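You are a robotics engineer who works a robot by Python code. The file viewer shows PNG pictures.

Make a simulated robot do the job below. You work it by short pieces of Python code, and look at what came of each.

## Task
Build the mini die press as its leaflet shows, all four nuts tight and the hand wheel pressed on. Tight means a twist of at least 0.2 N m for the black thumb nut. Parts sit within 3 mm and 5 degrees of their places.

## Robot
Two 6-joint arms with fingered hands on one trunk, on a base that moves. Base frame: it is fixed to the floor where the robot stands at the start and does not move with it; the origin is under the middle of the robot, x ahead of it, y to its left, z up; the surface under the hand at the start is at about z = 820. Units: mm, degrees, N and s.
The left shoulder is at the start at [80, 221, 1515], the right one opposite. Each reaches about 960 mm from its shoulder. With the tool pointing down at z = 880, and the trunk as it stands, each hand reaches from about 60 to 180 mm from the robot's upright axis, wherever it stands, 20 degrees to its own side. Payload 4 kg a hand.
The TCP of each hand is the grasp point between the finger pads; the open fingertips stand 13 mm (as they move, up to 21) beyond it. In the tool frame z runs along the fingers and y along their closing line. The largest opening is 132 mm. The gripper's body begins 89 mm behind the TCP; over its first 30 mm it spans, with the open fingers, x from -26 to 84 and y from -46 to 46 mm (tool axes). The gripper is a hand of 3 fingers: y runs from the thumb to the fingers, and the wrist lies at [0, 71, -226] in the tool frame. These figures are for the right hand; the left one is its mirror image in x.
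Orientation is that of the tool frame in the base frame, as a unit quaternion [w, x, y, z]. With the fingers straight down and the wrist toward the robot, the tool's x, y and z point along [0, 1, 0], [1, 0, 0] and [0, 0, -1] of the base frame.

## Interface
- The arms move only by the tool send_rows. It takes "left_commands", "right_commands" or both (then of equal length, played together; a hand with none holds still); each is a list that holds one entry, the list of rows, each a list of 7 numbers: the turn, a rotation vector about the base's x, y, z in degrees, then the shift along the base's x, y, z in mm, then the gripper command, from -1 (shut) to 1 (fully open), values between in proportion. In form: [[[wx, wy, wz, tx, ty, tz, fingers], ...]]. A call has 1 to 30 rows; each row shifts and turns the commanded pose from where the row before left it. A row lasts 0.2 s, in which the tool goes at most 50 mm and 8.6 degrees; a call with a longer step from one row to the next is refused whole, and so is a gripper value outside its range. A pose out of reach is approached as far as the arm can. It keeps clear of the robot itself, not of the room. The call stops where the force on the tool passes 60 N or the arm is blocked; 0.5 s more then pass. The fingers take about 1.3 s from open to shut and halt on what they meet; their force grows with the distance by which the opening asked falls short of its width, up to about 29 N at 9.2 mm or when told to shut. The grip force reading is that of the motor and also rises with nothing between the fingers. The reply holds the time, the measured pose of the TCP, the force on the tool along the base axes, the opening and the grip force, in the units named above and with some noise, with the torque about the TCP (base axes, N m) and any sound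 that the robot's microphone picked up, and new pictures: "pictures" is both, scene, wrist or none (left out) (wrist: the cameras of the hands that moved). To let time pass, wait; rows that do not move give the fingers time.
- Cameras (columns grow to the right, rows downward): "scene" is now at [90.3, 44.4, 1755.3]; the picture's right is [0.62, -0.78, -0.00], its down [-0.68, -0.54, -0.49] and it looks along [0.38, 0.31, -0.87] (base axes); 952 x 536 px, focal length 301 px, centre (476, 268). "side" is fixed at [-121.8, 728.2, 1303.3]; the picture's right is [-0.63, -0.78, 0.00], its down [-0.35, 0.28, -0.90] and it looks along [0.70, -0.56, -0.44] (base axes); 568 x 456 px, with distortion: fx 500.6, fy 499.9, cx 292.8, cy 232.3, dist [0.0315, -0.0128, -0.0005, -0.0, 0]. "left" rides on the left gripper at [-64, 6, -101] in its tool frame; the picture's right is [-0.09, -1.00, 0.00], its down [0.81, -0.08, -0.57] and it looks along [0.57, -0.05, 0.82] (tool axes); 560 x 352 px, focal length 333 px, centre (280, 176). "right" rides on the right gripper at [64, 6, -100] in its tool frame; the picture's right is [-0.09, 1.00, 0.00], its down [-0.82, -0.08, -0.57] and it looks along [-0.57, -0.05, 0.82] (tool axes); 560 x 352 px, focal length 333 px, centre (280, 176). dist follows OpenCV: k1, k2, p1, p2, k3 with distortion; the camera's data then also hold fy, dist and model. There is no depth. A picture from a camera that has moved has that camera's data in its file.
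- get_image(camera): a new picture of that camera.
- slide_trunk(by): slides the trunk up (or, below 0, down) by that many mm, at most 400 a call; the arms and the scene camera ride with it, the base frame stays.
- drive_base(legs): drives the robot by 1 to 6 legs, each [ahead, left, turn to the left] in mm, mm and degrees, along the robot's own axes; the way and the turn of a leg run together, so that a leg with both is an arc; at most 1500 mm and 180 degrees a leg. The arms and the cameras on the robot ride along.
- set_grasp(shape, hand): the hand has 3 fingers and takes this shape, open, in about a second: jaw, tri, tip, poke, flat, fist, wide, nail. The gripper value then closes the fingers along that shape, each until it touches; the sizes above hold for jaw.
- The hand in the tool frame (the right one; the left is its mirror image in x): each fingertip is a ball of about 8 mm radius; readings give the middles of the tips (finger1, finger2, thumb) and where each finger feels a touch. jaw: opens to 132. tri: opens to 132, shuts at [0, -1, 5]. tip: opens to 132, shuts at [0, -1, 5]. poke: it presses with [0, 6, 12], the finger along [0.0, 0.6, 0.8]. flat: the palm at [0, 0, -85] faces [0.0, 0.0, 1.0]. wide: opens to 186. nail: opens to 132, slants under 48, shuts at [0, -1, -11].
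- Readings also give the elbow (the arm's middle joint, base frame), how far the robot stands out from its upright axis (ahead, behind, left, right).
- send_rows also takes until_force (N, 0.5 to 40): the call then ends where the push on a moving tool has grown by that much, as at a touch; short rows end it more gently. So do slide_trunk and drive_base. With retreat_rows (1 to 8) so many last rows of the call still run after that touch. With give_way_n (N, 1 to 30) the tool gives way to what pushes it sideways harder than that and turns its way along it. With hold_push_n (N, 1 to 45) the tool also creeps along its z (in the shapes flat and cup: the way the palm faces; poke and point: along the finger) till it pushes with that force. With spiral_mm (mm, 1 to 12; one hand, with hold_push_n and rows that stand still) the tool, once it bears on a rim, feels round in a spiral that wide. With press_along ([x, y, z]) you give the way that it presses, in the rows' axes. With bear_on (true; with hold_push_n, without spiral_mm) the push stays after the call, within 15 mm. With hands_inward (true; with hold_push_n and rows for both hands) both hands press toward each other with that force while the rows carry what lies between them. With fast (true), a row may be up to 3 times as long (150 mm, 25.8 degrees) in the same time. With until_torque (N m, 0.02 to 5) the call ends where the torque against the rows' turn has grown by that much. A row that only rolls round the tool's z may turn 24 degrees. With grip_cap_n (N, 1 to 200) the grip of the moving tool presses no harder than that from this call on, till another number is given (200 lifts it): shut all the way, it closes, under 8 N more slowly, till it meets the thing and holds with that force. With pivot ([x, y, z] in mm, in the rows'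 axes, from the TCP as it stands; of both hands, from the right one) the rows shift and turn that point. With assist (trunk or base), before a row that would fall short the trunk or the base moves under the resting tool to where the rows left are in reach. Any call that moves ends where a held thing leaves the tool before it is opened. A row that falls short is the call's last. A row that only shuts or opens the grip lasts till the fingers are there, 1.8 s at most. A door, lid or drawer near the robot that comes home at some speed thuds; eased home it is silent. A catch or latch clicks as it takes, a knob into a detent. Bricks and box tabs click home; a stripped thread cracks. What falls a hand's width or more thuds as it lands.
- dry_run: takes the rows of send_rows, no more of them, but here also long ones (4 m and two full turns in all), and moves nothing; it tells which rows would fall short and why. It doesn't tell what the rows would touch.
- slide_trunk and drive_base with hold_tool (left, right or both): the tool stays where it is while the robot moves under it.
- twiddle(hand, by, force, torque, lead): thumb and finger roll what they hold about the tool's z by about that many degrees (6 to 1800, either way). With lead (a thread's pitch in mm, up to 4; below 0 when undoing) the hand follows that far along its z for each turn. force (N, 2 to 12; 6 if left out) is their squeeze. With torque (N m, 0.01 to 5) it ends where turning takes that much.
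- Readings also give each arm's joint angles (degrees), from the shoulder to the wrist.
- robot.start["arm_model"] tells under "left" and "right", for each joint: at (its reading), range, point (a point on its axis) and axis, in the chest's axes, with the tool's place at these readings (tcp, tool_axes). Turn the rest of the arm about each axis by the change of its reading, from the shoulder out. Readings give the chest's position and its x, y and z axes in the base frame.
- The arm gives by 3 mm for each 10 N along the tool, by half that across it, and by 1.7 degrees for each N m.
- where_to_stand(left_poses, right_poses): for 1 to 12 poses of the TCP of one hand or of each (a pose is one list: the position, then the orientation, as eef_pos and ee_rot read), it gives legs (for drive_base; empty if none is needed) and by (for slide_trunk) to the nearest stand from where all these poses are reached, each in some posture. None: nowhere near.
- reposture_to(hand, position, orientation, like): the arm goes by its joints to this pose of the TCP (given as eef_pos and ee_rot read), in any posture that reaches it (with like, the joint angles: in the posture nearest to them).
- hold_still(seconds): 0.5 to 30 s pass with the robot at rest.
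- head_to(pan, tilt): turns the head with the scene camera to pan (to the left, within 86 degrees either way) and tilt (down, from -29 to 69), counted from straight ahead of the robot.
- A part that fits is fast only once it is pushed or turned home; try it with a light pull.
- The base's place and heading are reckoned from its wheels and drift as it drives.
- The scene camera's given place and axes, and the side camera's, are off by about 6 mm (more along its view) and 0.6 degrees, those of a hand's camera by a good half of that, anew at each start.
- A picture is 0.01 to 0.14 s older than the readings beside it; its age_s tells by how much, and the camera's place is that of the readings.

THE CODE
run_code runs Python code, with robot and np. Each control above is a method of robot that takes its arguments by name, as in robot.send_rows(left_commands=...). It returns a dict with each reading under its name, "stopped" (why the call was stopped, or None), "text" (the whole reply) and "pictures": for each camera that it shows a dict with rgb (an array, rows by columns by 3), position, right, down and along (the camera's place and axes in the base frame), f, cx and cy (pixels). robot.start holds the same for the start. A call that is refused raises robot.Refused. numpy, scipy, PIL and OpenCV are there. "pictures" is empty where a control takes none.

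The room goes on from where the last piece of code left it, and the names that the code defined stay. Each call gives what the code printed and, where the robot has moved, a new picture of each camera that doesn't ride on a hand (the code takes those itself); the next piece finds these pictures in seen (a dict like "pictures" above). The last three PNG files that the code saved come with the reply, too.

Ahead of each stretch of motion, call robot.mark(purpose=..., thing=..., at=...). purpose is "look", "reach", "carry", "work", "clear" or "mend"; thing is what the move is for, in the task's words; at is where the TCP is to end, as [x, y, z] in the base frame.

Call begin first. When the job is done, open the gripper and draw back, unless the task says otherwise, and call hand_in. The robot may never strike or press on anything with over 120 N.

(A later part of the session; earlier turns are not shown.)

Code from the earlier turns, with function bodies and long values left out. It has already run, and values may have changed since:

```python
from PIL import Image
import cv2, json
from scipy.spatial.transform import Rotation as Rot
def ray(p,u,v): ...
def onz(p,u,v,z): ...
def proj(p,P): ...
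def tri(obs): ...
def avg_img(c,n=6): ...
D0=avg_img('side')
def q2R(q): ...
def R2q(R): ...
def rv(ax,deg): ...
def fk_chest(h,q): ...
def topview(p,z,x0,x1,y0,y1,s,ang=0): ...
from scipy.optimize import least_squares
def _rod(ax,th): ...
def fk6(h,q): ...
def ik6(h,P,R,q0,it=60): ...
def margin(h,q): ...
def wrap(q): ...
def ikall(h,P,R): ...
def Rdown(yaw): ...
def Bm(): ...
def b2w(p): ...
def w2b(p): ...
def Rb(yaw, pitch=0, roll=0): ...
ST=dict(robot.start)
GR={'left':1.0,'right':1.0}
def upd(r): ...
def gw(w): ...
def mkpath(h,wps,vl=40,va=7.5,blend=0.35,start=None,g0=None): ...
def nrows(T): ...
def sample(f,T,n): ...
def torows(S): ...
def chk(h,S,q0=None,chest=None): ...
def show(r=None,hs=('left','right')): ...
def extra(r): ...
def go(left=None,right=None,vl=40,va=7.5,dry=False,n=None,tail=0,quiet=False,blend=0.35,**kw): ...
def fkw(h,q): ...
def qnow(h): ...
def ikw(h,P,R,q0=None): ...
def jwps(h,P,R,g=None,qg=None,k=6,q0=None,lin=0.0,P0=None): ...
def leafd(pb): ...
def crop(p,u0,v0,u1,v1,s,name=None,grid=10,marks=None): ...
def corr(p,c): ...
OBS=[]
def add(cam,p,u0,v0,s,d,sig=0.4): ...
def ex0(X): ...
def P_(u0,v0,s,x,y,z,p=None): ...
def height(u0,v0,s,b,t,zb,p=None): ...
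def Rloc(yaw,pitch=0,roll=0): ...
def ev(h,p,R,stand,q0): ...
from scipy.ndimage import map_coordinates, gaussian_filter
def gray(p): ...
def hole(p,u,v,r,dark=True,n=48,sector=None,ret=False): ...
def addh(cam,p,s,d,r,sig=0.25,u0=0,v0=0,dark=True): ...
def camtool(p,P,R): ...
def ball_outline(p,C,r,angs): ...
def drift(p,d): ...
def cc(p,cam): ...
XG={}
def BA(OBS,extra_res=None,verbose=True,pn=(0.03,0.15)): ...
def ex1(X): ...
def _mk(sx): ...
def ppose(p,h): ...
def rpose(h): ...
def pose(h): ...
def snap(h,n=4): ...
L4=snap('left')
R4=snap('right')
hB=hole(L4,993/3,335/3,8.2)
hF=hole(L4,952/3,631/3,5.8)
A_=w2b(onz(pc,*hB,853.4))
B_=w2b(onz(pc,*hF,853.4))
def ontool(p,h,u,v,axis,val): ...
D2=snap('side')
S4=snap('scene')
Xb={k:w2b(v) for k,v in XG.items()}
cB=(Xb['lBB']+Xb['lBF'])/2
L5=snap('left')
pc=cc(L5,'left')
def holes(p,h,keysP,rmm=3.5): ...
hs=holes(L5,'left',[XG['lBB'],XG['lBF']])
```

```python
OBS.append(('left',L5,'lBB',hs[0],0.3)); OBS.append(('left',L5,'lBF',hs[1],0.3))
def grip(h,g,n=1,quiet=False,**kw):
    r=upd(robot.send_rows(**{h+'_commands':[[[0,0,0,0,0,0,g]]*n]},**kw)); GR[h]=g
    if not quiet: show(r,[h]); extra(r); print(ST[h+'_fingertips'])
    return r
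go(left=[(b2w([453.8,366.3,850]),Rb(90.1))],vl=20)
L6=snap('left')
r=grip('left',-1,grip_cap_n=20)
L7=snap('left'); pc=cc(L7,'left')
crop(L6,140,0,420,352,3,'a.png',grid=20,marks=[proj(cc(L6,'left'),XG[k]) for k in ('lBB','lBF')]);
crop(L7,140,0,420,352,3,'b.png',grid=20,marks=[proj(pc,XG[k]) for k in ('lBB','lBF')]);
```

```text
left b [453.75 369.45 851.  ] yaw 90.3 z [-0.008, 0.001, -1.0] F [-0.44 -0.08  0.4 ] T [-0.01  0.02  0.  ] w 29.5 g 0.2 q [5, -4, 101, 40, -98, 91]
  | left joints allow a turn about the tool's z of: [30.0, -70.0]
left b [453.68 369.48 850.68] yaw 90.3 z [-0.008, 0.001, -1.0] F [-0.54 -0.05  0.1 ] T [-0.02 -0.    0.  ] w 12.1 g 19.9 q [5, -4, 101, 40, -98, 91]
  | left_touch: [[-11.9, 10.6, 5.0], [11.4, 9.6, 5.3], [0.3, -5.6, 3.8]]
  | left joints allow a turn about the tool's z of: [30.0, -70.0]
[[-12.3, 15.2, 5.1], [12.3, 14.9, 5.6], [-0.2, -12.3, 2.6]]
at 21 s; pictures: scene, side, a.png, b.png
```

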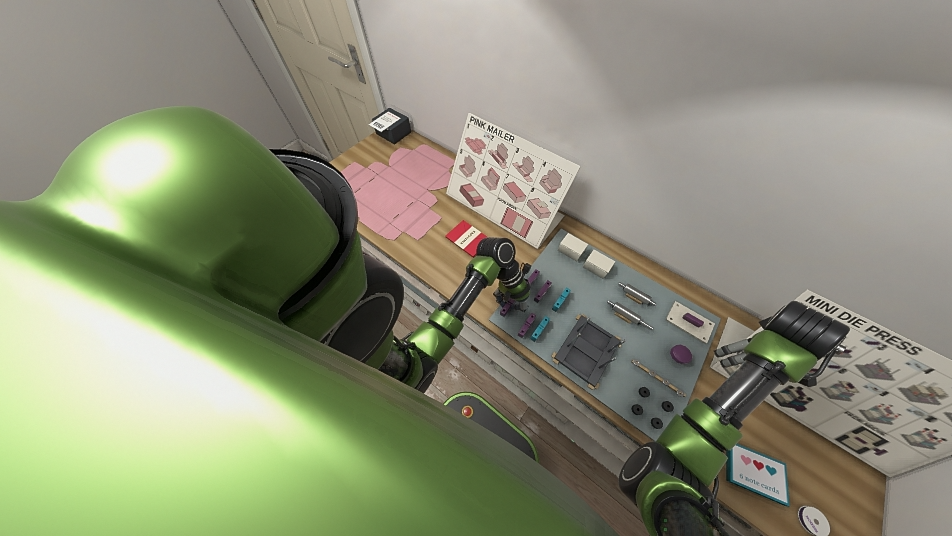

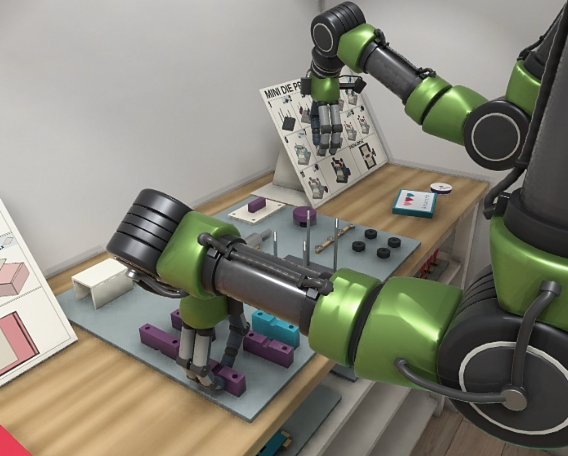

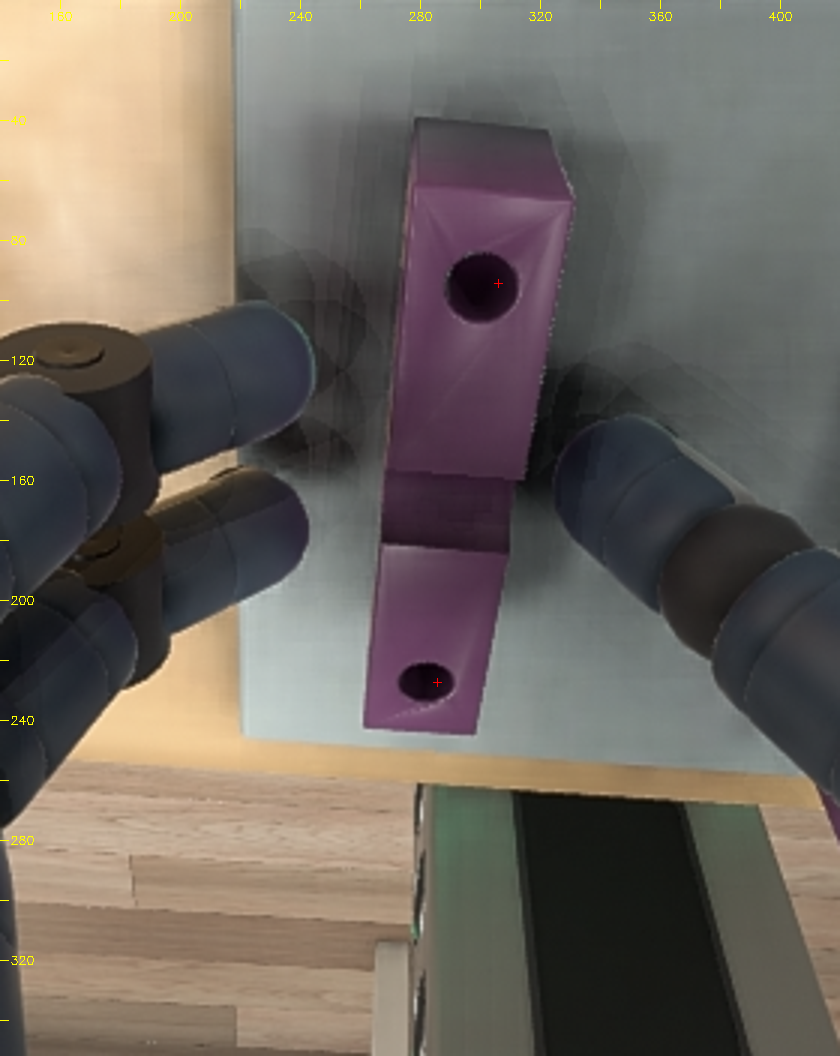

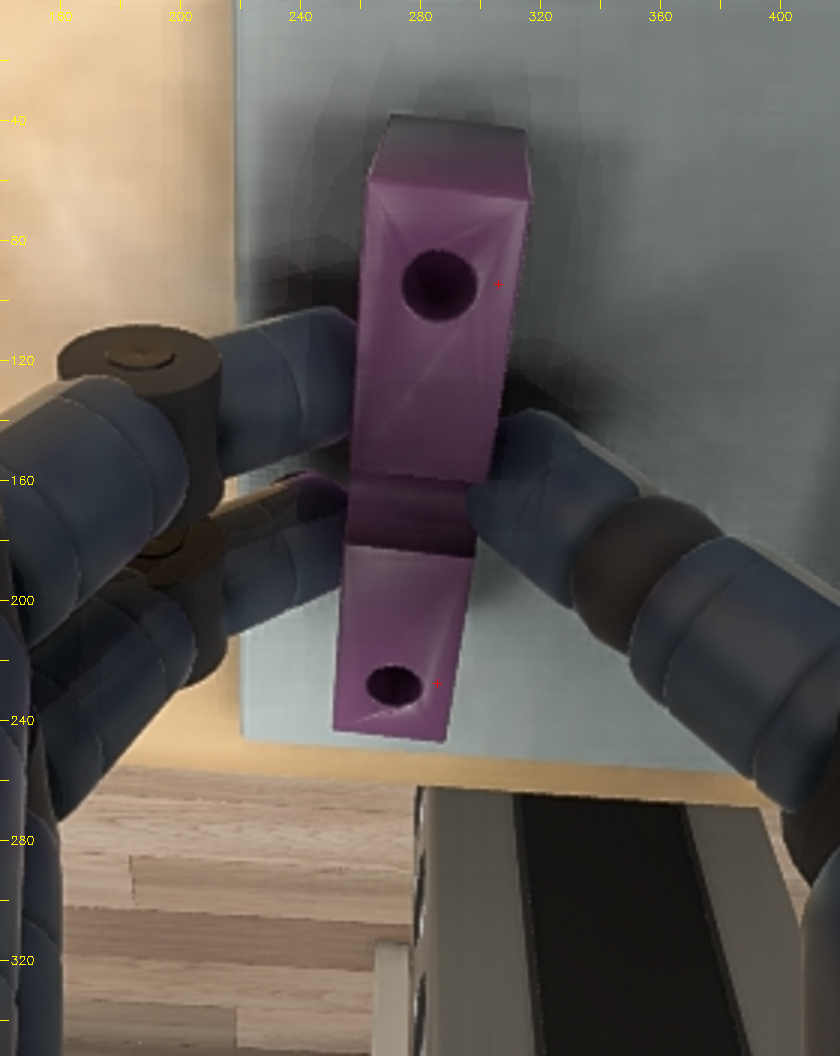

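```python
print(w2b(rpose('left')[0]),w2b(pose('left')[0]),(Bm().T@rpose('left')[1])[:,2]*100)
def seg(a,b,n=14,t0=0.06,t1=0.94):
    a=np.array(a,float);b=np.array(b,float); t=np.linspace(t0,t1,n)[:,None]; d=(b-a)/np.linalg.norm(b-a)
    return a+(b-a)*t,np.tile(d,(n,1))
def circ(c,r,n=24,ax=2,a0=0,a1=360):
    t=np.radians(np.linspace(a0,a1,n,endpoint=False)); i,j=[(1,2),(2,0),(0,1)][ax]
    P=np.zeros((n,3));D=np.zeros((n,3)); P[:,i]=r*np.cos(t);P[:,j]=r*np.sin(t);D[:,i]=-np.sin(t);D[:,j]=np.cos(t)
    return P+c,D
def cat(L): return np.vstack([l[0] for l in L]),np.vstack([l[1] for l in L])
def Tof(x,T0):
    R0,t0=T0; return R0@Rot.from_rotvec(np.radians(x[:3])).as_matrix(),t0+R0@x[3:6]
def edgefind(img,uv,nrm,rng):
    s=np.arange(-rng-1,rng+1.01,0.25); xy=uv[:,None,:]+s[None,:,None]*nrm[:,None,:]-0.5
    v=np.stack([map_coordinates(img[...,c],[xy[...,1],xy[...,0]],order=1,mode='nearest') for c in range(3)],-1)
    g=np.linalg.norm(v[:,4:]-v[:,:-4],axis=-1); s=s[2:-2]
    g2=g*np.exp(-0.5*(s/(1.2*rng))**2); k=np.clip(g2.argmax(1),2,len(s)-3); i=np.arange(len(k))
    a,b,c=g[i,k-2],g[i,k],g[i,k+2]; den=a-2*b+c; off=np.where(den<-1e-6,0.5*(a-c)/np.minimum(den,-1e-6),0).clip(-1,1)*0.5
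    return s[k]+off,b
def fit(views,model,T0,prior=(5,5,5,10,10,10),ext0=(),extsd=(),rngs=(6,4,2.5,1.5,1.5),sig=0.4,verbose=True,gmin=4):
    # views: list of calibrated cams; model(ext,camera position in the object frame,view index)->(points,tangents)
    if isinstance(views,dict): views=[views]
    x=np.r_[np.zeros(6),ext0]; x0=x.copy(); sd=np.r_[prior,extsd]
    imgs=[gaussian_filter(np.sqrt(v['rgb'].astype(float)/255)*255,(0.6,0.6,0)) for v in views]
    def pr(x,j):
        R,t=Tof(x,T0); v=views[j]; P,D=model(x[6:],R.T@(v['position']-t),j); W=P@R.T+t
        return proj(v,W),W,D@R.T
    for rng in rngs:
        tg=[]
        for j,v in enumerate(views):
            uv,W,D=pr(x,j); tn=proj(v,W+0.1*D)-uv; tn/=np.linalg.norm(tn,axis=1)[:,None]; nr=np.c_[-tn[:,1],tn[:,0]]
            off,g=edgefind(imgs[j],uv,nr,rng); H,Wd=v['rgb'].shape[:2]
            ok=(g>gmin)&(uv[:,0]>2)&(uv[:,0]<Wd-2)&(uv[:,1]>2)&(uv[:,1]<H-2)
            if 'mask' in v: ok&=~v['mask'][uv[:,1].clip(0,H-1).astype(int),uv[:,0].clip(0,Wd-1).astype(int)]
            tg.append((uv+off[:,None]*nr,nr,ok))
        def res(x): return np.concatenate([(((pr(x,j)[0]-q)*nr).sum(1)/sig)[ok] for j,(q,nr,ok) in enumerate(tg)]+[(x-x0)/sd])
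        s=least_squares(res,x,loss='cauchy',f_scale=max(1,rng/2)); x=s.x
    r=s.fun[:-len(x)]*sig; cov=np.sqrt(np.diag(np.linalg.pinv(s.jac.T@s.jac)))
    if verbose: print('fit n',len(r),'med',round(np.median(np.abs(r)),2),'inl',round((np.abs(r)<0.7).mean(),2),'x',x,'sd',cov)
    R,t=Tof(x,T0)
    return dict(R=R,t=t,ext=x[6:],uv=[pr(x,j)[0][tg[j][2]] for j in range(len(views))],x=x)
def dots(p,uvs,box,s,name):
    a=crop(p,*box,s,None,grid=20)
    for uv in uvs:
        for q in uv: cv2.circle(a,tuple(int(round(t)) for t in (q-box[:2])*s-0.5),1,(255,255,0),-1)
    Image.fromarray(a).save(name)
def blockmodel(H,notch=True,ends='+'):
    def m(e,c,j=0):
        L,W,r,Hh=(e if len(e) else (BL_,BW_,BR_,H)); n=6.2 if notch else 0; E=[]
        for sy in(-1,1):
            for sx in(-1,1): E.append(seg([sx*L,sy*W,0],[sx*n,sy*W,0],10))
        for sx in(-1,1):
            E.append(seg([sx*L,-W,0],[sx*L,W,0],8)); E.append(circ([sx*28,0,0],r,20))
        for sx in(-1,1):
            if sx in m.vis:
                E+= [seg([sx*L,-W,-Hh],[sx*L,W,-Hh],10),seg([sx*L,-W,0],[sx*L,-W,-Hh],8),seg([sx*L,W,0],[sx*L,W,-Hh],8)]
        return cat(E)
    m.vis=[1]
    return m
BL_,BW_,BR_=37.5,8,3.7
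f6=fit([cc(L6,'left')],blockmodel(26),(Bm(),b2w([453.5,367.4,856])),prior=(1,1,3,5,5,5),ext0=(37.5,8,3.7,26),extsd=(1,1,1,2))
print(w2b(f6['t']),Rot.from_matrix(Bm().T@f6['R']).as_rotvec(degrees=True))
BL_,BW_,BR_,HP=f6['ext']
f7=fit([cc(L7,'left')],blockmodel(HP),(Bm(),b2w([453.5,371.5,856])))
print(w2b(f7['t']),Rot.from_matrix(Bm().T@f7['R']).as_rotvec(degrees=True))
dots(L6,f6['uv'],(200,20,380,270),4,'a.png'); dots(L7,f7['uv'],(200,20,380,270),4,'b.png')
```

```text
[454.67 368.4  849.9 ] [453.68 369.48 850.68] [  -0.4     0.06 -100.  ]
fit n 122 med 0.2 inl 0.84 x [ 0.35 -0.11  0.04 -0.87 -0.11 -0.46 37.65  7.94  3.65 26.79] sd [0.23 0.31 0.07 0.23 0.05 0.41 0.09 0.05 0.03 0.85]
[452.63 367.29 855.54] [ 0.35 -0.11  0.04]
fit n 122 med 0.2 inl 0.91 x [-3.17 -0.09  0.23 -0.58  0.14  0.76] sd [0.32 0.11 0.06 0.06 0.03 0.12]
[452.92 371.64 856.76] [-3.17 -0.09  0.23]
at 21 s; pictures: a.png, b.png
```

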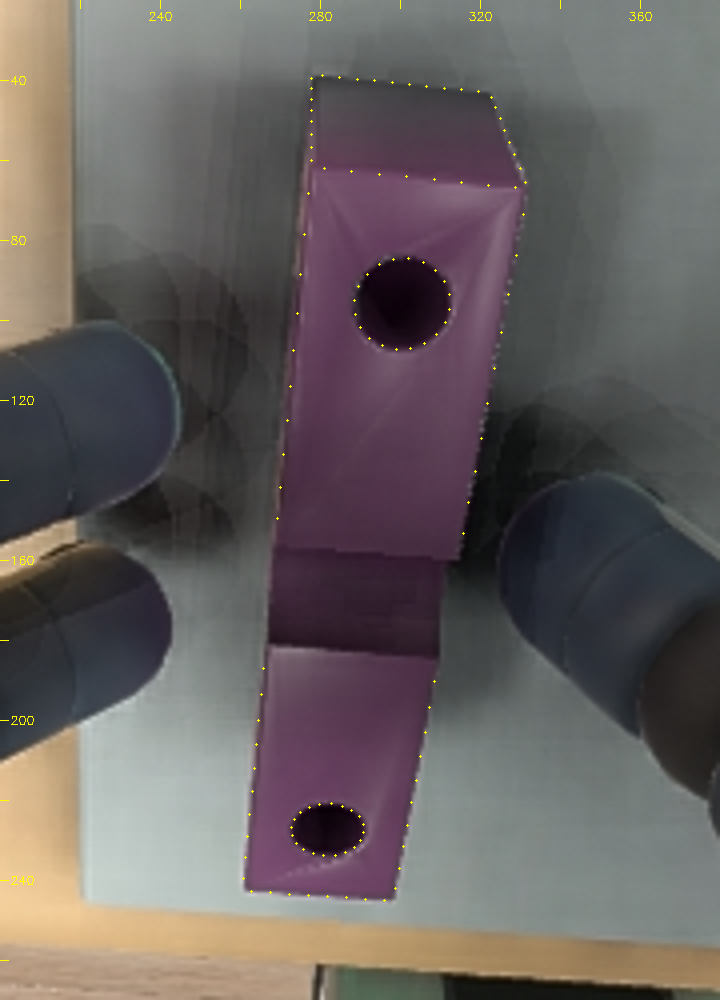

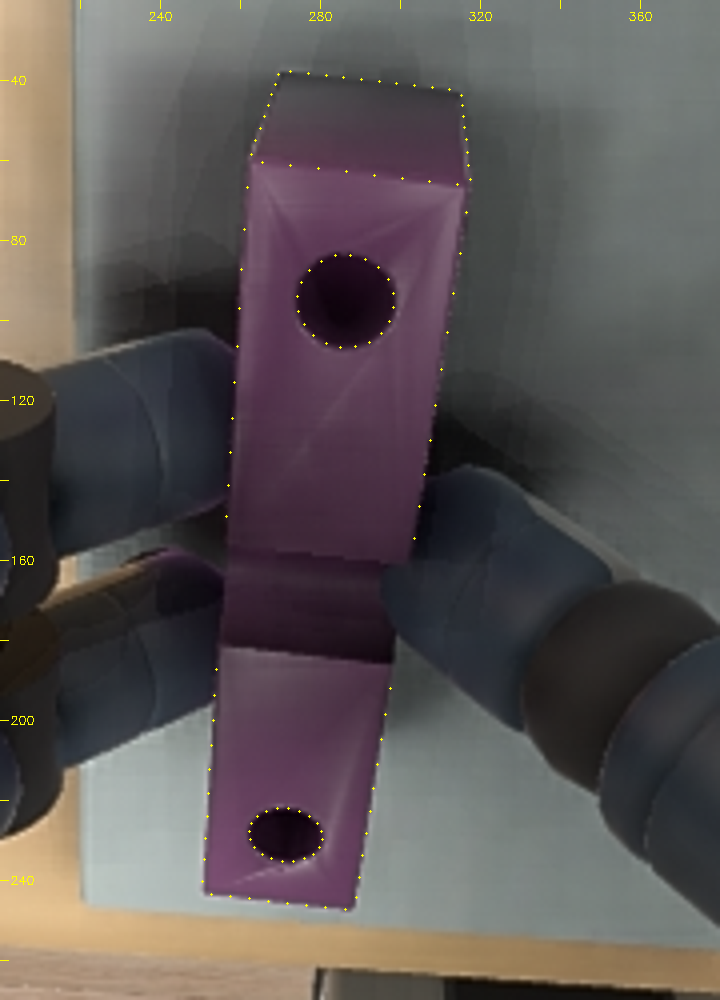

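```python
def inhand(p,f): return p['R'].T@f['R'],p['R'].T@(f['t']-p['P'])
def toolfor(hold,Ro,to):
    R=Ro@hold[0].T; return to-R@hold[1],R
hold=inhand(L7,f7)
PRESS=(Bm()@rv([0,0,1],0.06),b2w([482.95,115.67,844.5]))
def pp(p): return PRESS[1]+PRESS[0]@np.array(p,float)
RH=109.4
P,R=toolfor(hold,PRESS[0],pp([-8,49+18,RH+20+26.5]))
P0,R0_=pose('left')
wl=[(P0+[0,0,45],R0_),(b2w([466,270,985]),R),(P,R)]
f,T=mkpath('left',wl); print(chk('left',sample(f,T,nrows(T))))
robot.mark(purpose='carry',thing='lower bearing block',at=toolfor(hold,PRESS[0],pp([0,49,26.5]))[0].tolist())
go(left=wl,vl=35)
L8=snap('left')
def pressmodel(e,c,j=0):
    E=[]; rr,rh,pa0,pa1,pl,ba,bl=e if len(e) else PM
    for sx in(-1,1):
        for sy in(-1,1):
            b=np.array([sx*28,sy*49,0.]); d=b[:2]-c[:2]; d/=np.linalg.norm(d); n=np.array([-d[1],d[0],0])
            z0=pressmodel.z0
            for s in(-1,1): E.append(seg(b+s*rr*n+[0,0,z0],b+s*rr*n+[0,0,rh-1.5],14,0.02,0.98))
            an=np.degrees(np.arctan2(d[1],d[0])); E.append(circ(b+[0,0,rh],2.1,7,2,an-50,an+66))
        if pressmodel.base:
            E+=[seg([sx*pa0,-pl,0],[sx*pa0,pl,0],12),seg([sx*pa1,-pl,0],[sx*pa1,pl,0],12),seg([sx*ba,-bl+20,0],[sx*ba,bl-20,0],10),seg([-ba+20,sx*bl,0],[ba-20,sx*bl,0],16)]
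            for sy in(-1,1): E.append(seg([sx*pa0,sy*pl,0],[sx*pa1,sy*pl,0],10))
    return cat(E)
pressmodel.z0=2; pressmodel.base=True
PM=(3,109.4,17.6,69.7,38.3,79.5,63)
pc=cc(L8,'left')
uv=proj(pc,pressmodel([],PRESS[0].T@(pc['position']-PRESS[1]))[0]@PRESS[0].T+PRESS[1])
dots(L8,[uv],(0,0,560,352),3,'a.png')
```

```text
([17, 15, 11, 11, 10, 10, 10, 12, 14, 15], array([ -24.01,    8.96,  110.23,   33.84, -100.28,  126.79]))
left b [477.62 176.85 991.6 ] yaw 89.8 z [-0.009, 0.056, -0.998] F [ 0.02  0.41 -1.5 ] T [ 0.03 -0.01  0.  ] w 12.4 g 20.0 q [-24, 9, 110, 34, -100, 126]
  | left_touch: [[-12.2, 9.5, 5.9], [12.1, 9.5, 5.3], [-0.1, -6.6, 3.7]]
  | left joints allow a turn about the tool's z of: [20.0, -50.0]
at 24 s; pictures: scene, side, a.png
```

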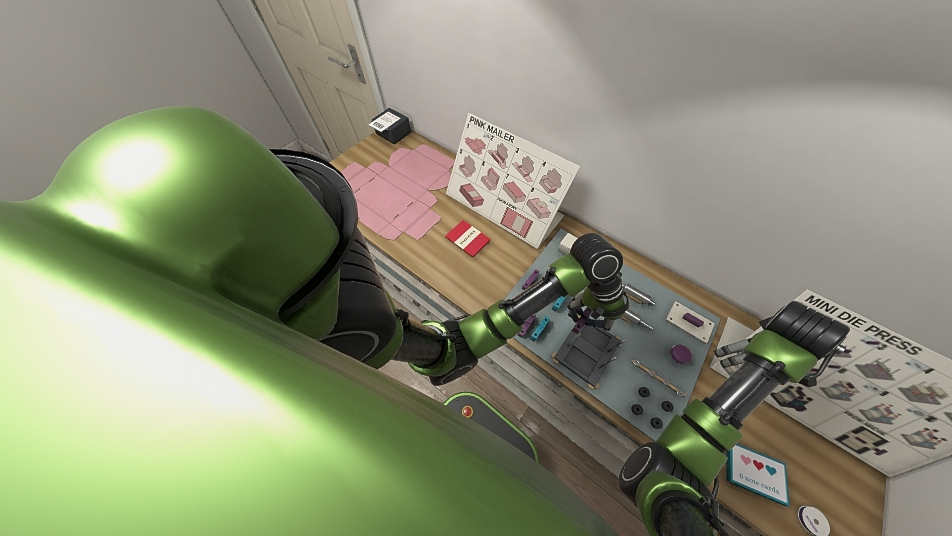

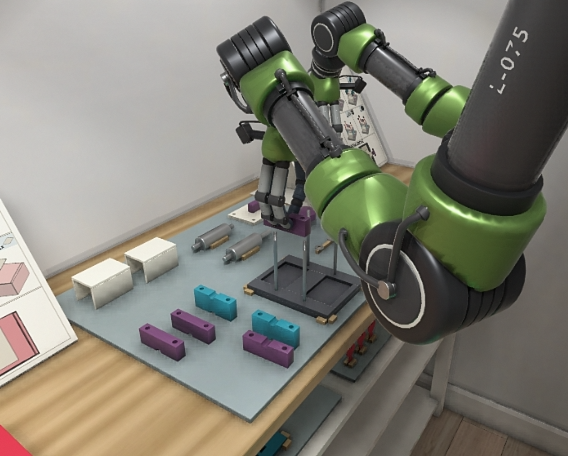

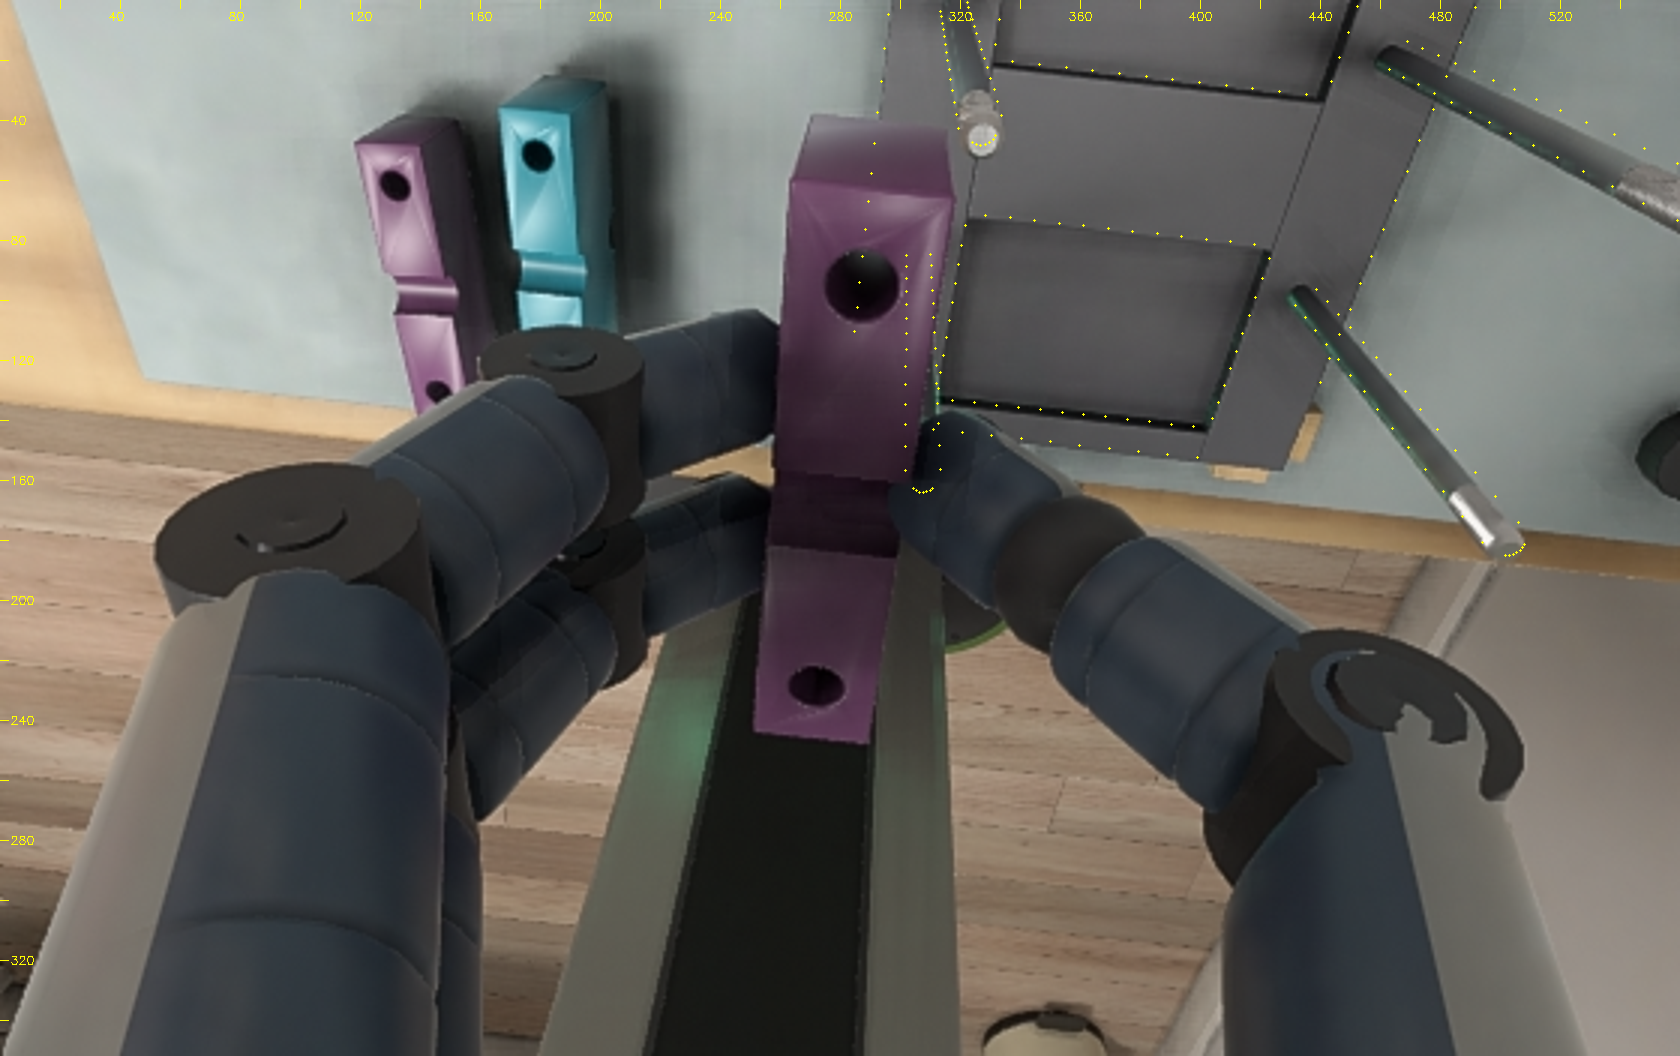

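```python
def polymask(polys,s=3):
    m=np.zeros((352,560),np.uint8)
    for p in polys: cv2.fillPoly(m,[np.round(np.array(p)/s).astype(np.int32)],1)
    return cv2.dilate(m,np.ones((5,5),np.uint8))>0
MASKL=polymask([[(810,110),(950,125),(960,200),(930,415),(990,410),(1080,490),(1180,535),(1320,625),(1480,650),(1540,790),(1550,1056),(0,1056),(150,520),(480,320),(770,305)]])
pc=cc(L8,'left'); pc['mask']=MASKL
fp=fit([pc],pressmodel,PRESS,prior=(0.5,0.5,1,3,3,3),ext0=PM,extsd=(0.2,1,.5,.5,.5,1,1),rngs=(3,2,1.5,1.5))
print(w2b(fp['t']),Rot.from_matrix(Bm().T@fp['R']).as_rotvec(degrees=True))
fb=fit([cc(L8,'left')],blockmodel(HP),(L8['R']@hold[0],L8['P']+L8['R']@hold[1]),rngs=(3,2,1.5,1.5))
def rel(fp,fb,H):
    R=fp['R'].T@fb['R']; t=fp['R'].T@(fb['t']-fp['t']); print('rel top',t,'bottom',t+R@[0,0,-H],'rot',Rot.from_matrix(R).as_rotvec(degrees=True)); return R,t
rel(fp,fb,HP)
dots(L8,fp['uv']+fb['uv'],(250,0,560,200),5,'a.png')
```

```text
fit n 167 med 0.11 inl 0.92 x [ -0.11   0.05  -0.06  -1.56  -0.55  -1.63   2.8  110.78  17.22  70.61  38.6   80.34  63.36] sd [0.08 0.06 0.05 0.12 0.14 0.55 0.03 0.51 0.07 0.22 0.15 0.26 0.18]
[481.39 115.12 842.87] [-0.11  0.05  0.  ]
fit n 122 med 0.25 inl 0.92 x [ 0.37  0.3  -0.04 -0.05 -0.28 -0.05] sd [0.23 0.15 0.06 0.09 0.03 0.17]
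rel top [ -4.68  63.   154.98] bottom [ -4.8   63.21 128.19] rot [ 0.45  0.25 -0.29]
at 24 s; pictures: a.png
```

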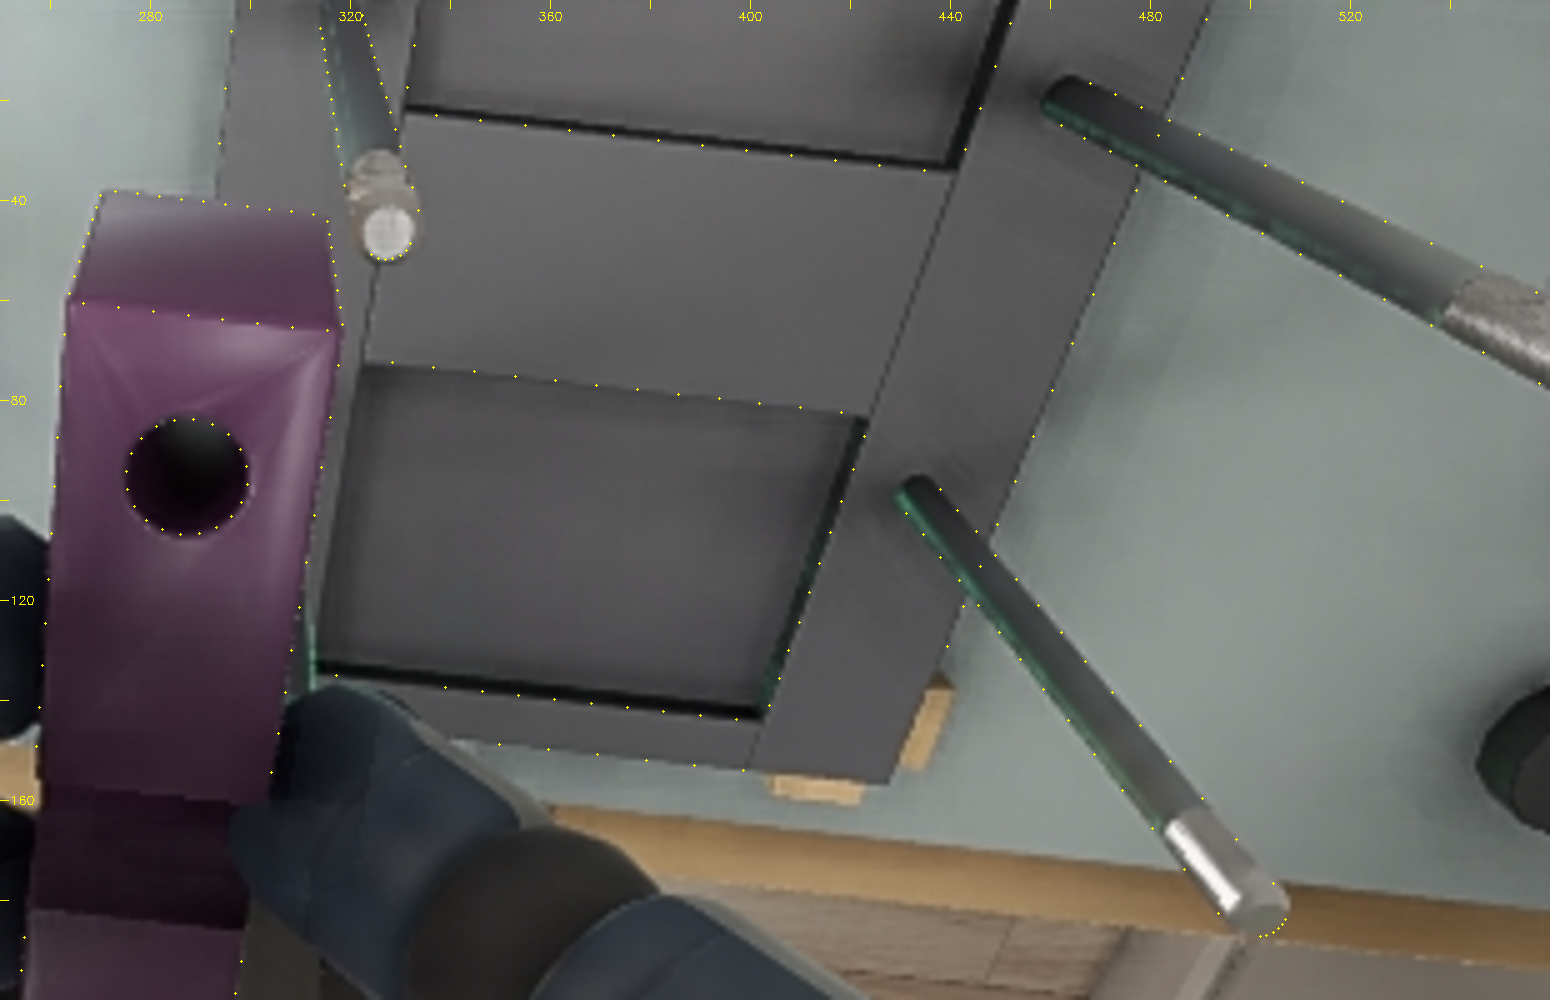

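```python
PM=tuple(fp['ext']); RH=PM[1]
hold=inhand(L8,fb)
print('target was',w2b(P))
def ppf(f,p): return f['t']+f['R']@np.array(p,float)
P,R=toolfor(hold,fp['R'],ppf(fp,[0,49,RH+4+HP])); print(w2b(P))
go(left=[(P,R)],vl=10,tail=1)
def lookblock(H,hold,fp0,side,name='a.png',notch=True,mask=None,h='left'):
    p=snap(h); pc=cc(p,h); pc['mask']=MASKL if mask is None else mask
    fp=fit([pc],pressmodel,(fp0['R'],fp0['t']),prior=(0.3,0.3,0.5,2,2,2),rngs=(4,2.5,1.5,1.5))
    fb=fit([cc(p,h)],blockmodel(H,notch),(p['R']@hold[0],p['P']+p['R']@hold[1]),rngs=(3,2,1.5,1.5))
    print('press',w2b(fp['t'])); rel(fp,fb,H)
    dots(p,fp['uv']+fb['uv'],(100,0,560,270),3.5,name)
    return p,fp,fb
L9,fp9,fb9=lookblock(HP,hold,fp,1)
```

```text
target was [475.62 180.83 994.22]
[482.33 162.78 978.23]
left b [482.48 164.32 979.98] yaw 89.9 z [-0.004, 0.049, -0.999] F [ 0.25  0.86 -0.4 ] T [-0.01  0.01 -0.02] w 12.4 g 20.4 q [-26, 10, 107, 33, -97, 126]
  | left_touch: [[-12.0, 10.6, 4.8], [11.9, 10.3, 5.0], [0.2, -5.9, 4.1]]
  | left joints allow a turn about the tool's z of: [30.0, -50.0]
fit n 151 med 0.12 inl 0.93 x [-0.01 -0.02  0.03  1.35 -0.35  0.53] sd [0.05 0.05 0.06 0.06 0.06 0.11]
fit n 118 med 0.24 inl 0.9 x [-0.02  0.08  0.02 -0.02 -0.   -0.07] sd [0.22 0.17 0.06 0.09 0.03 0.18]
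press [482.74 114.77 843.39]
rel top [ -1.15  50.86 142.74] bottom [ -1.18  50.87 115.94] rot [ 0.02  0.07 -0.29]
at 25 s; pictures: scene, side, a.png
```

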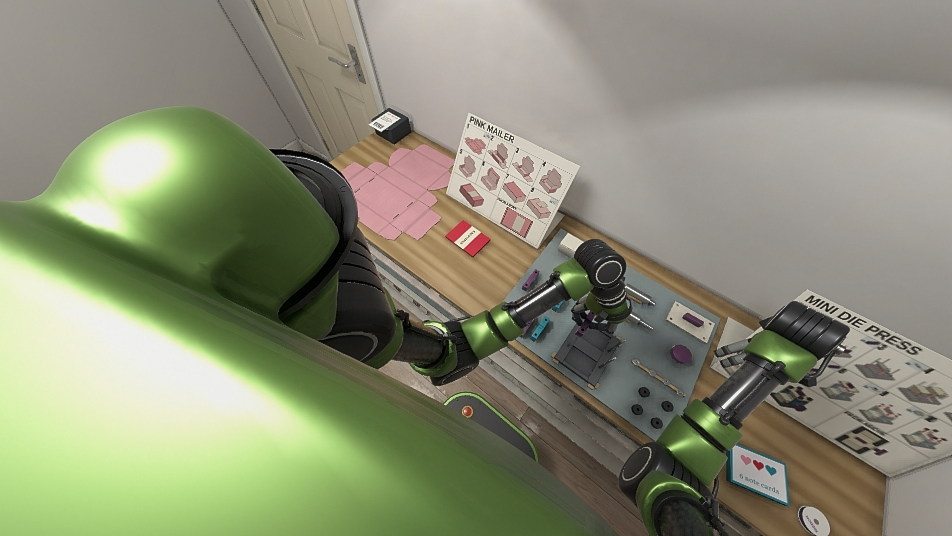

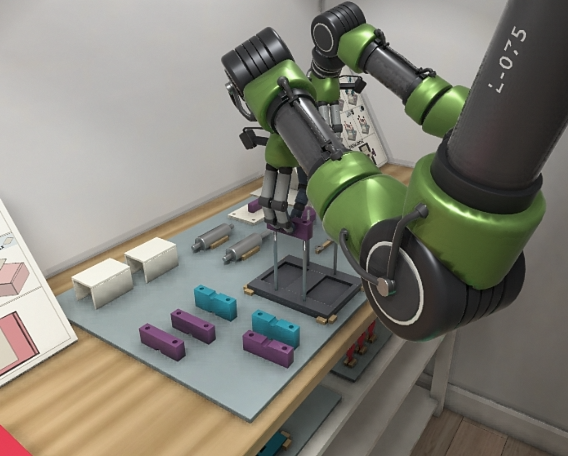

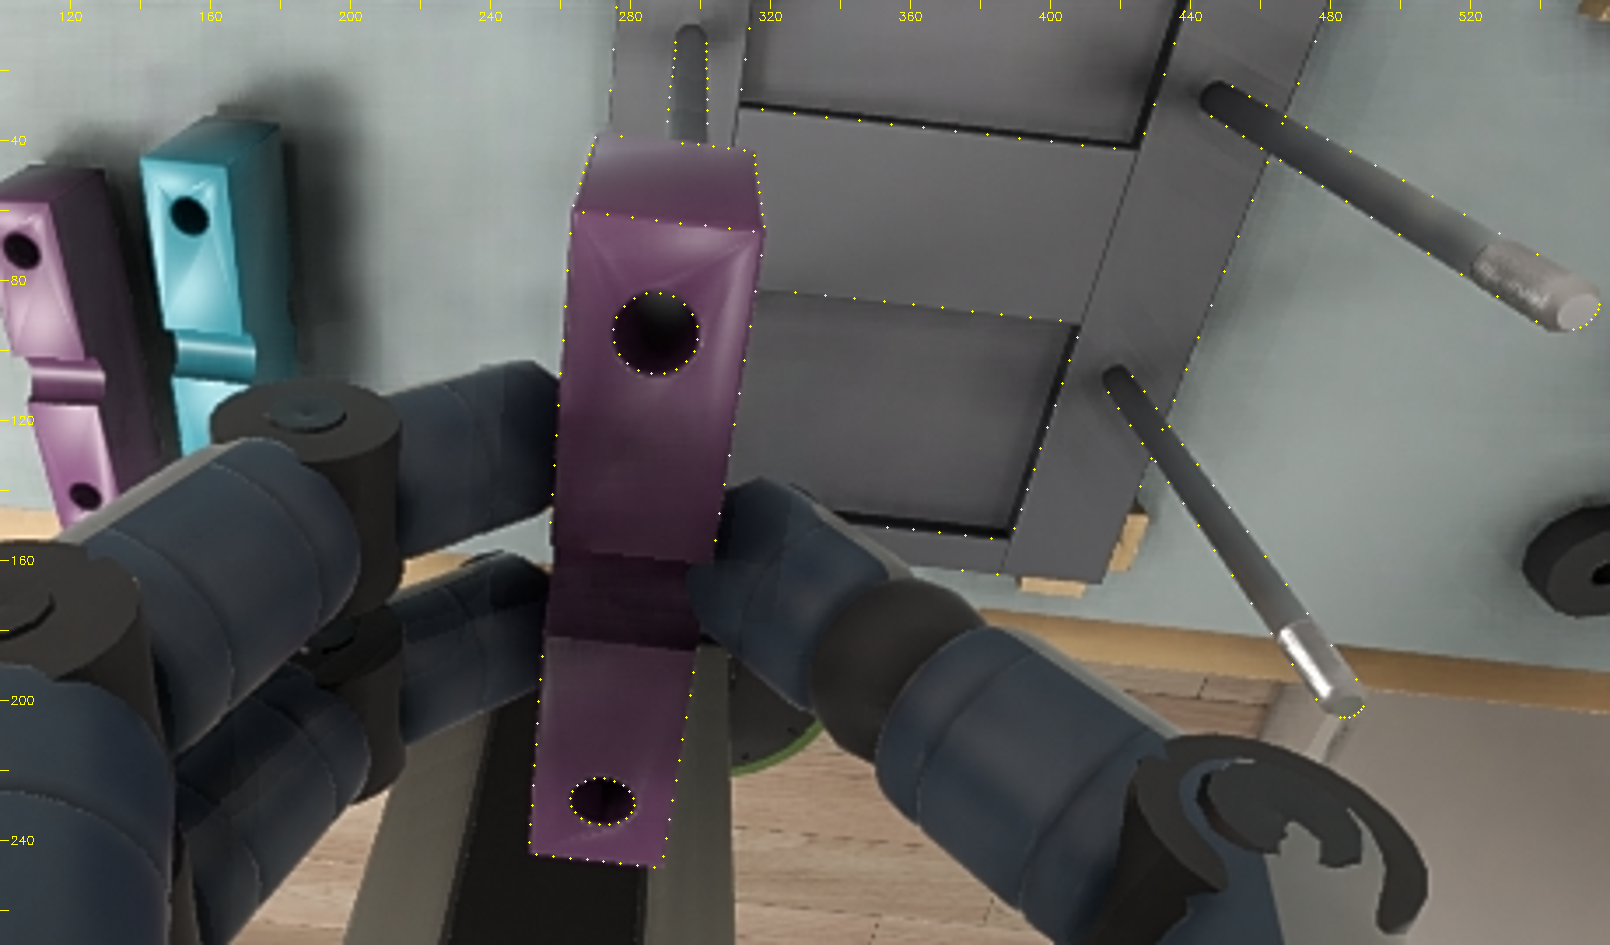

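```python
def step(h,d,rot=(0,0,0),n=1,tail=0,g=None,quiet=False,**kw):
    d=b2w(d); rot=b2w(rot); g=GR[h] if g is None else g
    rows=[[float(x) for x in np.r_[rot/n,d/n,g]] for i in range(n)]+[[0,0,0,0,0,0,g]]*tail
    r=upd(robot.send_rows(**{h+'_commands':[rows]},**kw)); GR[h]=g
    if not quiet: show(r,[h]); extra(r)
    return r
step('left',[1.2,-1.9,-2.3],[0,0,0.3],tail=1)
L10,fp10,fb10=lookblock(HP,hold,fp9,1)
```

```text
left b [483.7  162.45 978.39] yaw 90.4 z [-0.006, 0.049, -0.999] F [0.43 0.4  0.1 ] T [0.03 0.03 0.01] w 12.4 g 19.9 q [-26, 10, 106, 33, -96, 126]
  | left_touch: [[-12.1, 10.1, 5.5], [12.9, 9.4, 4.9], [0.2, -5.8, 4.5]]
  | left joints allow a turn about the tool's z of: [30.0, -40.0]
fit n 149 med 0.16 inl 0.9 x [ 0.01  0.13 -0.01 -0.09  0.47  0.37] sd [0.06 0.06 0.06 0.06 0.07 0.13]
fit n 122 med 0.24 inl 0.9 x [-0.   -0.06 -0.02  0.07  0.01  0.1 ] sd [0.23 0.14 0.06 0.08 0.03 0.15]
press [482.65 115.24 843.76]
rel top [ -0.07  48.54 140.95] bottom [ -0.02  48.57 114.15] rot [ 0.07 -0.11  0.19]
at 25 s; pictures: scene, side, a.png
```

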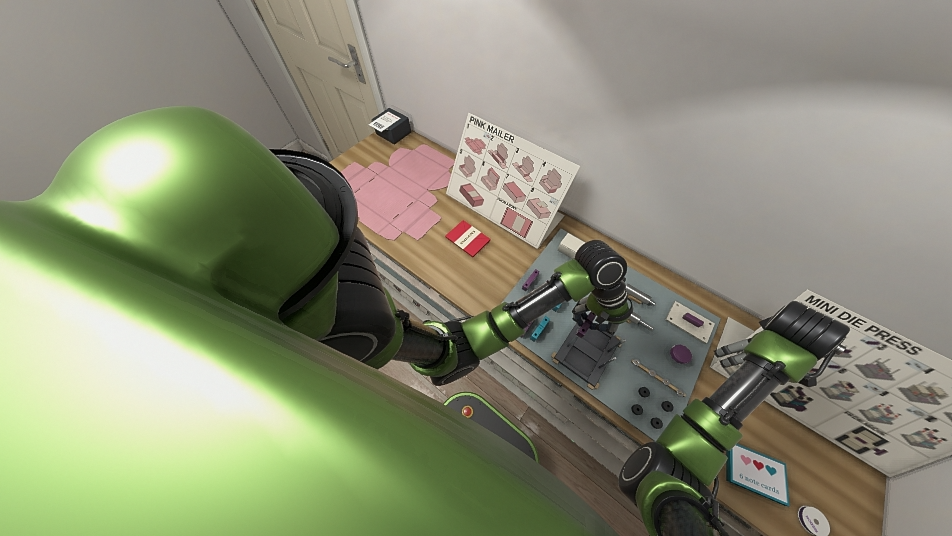

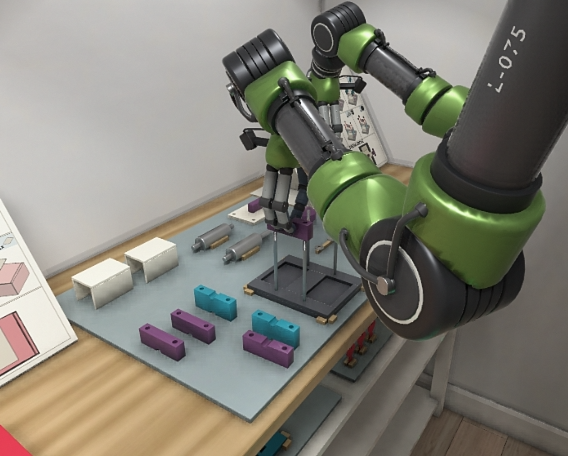

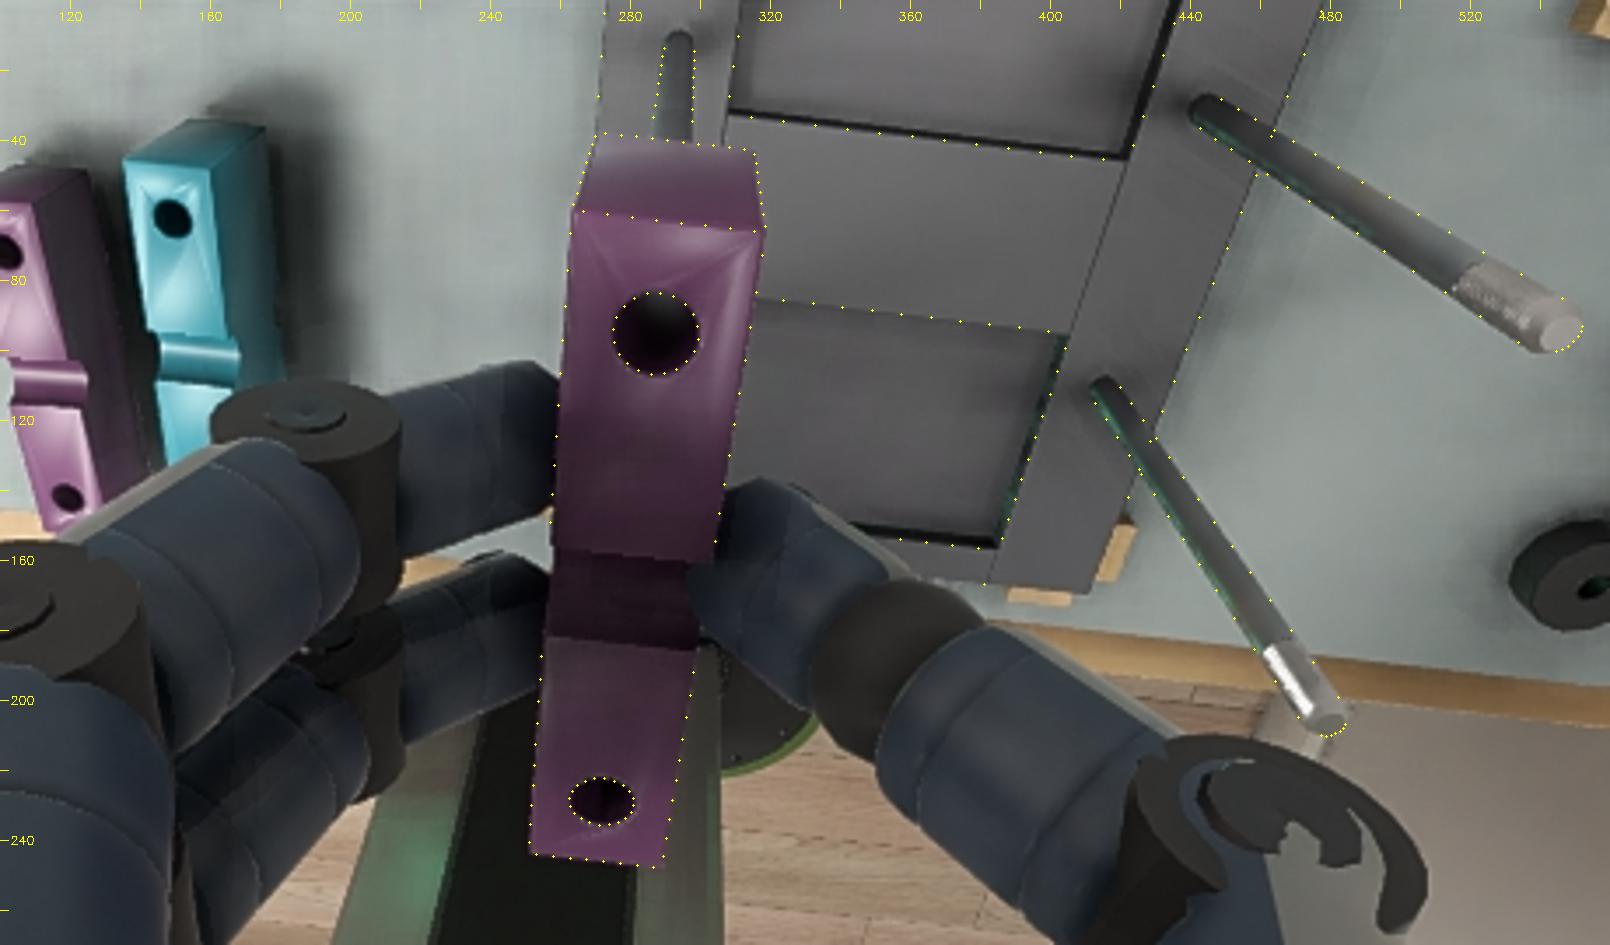

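```python
step('left',[0,0.3,-117],n=24,until_force=6)
L11=snap('left'); crop(L11,0,0,560,352,2.5,'a.png',grid=20)
fb11=fit([cc(L11,'left')],blockmodel(HP),(L11['R']@hold[0],L11['P']+L11['R']@hold[1]),rngs=(5,3,2,1.5)); rel(fp10,fb11,HP);
```

```text
left b [481.64 162.99 864.13] yaw 90.4 z [-0.004, 0.048, -0.999] F [-1.08  0.21  5.6 ] T [0.02 0.03 0.02] w 12.6 g 20.1 q [-26, 7, 91, 33, -80, 116]
  | left_touch: [[-12.1, 9.5, 3.8], [12.2, 9.9, 3.6], [0.1, -6.4, 4.5]]
  | left joints allow a turn about the tool's z of: [60.0, -50.0]
fit n 97 med 0.31 inl 0.72 x [ 0.41  0.32  0.28  0.41 -0.42  1.24] sd [0.26 0.16 0.09 0.11 0.04 0.35]
rel top [-1.49 48.88 27.82] bottom [-1.56 49.06  1.03] rot [0.4  0.14 0.49]
at 31 s; pictures: scene, side, a.png
```

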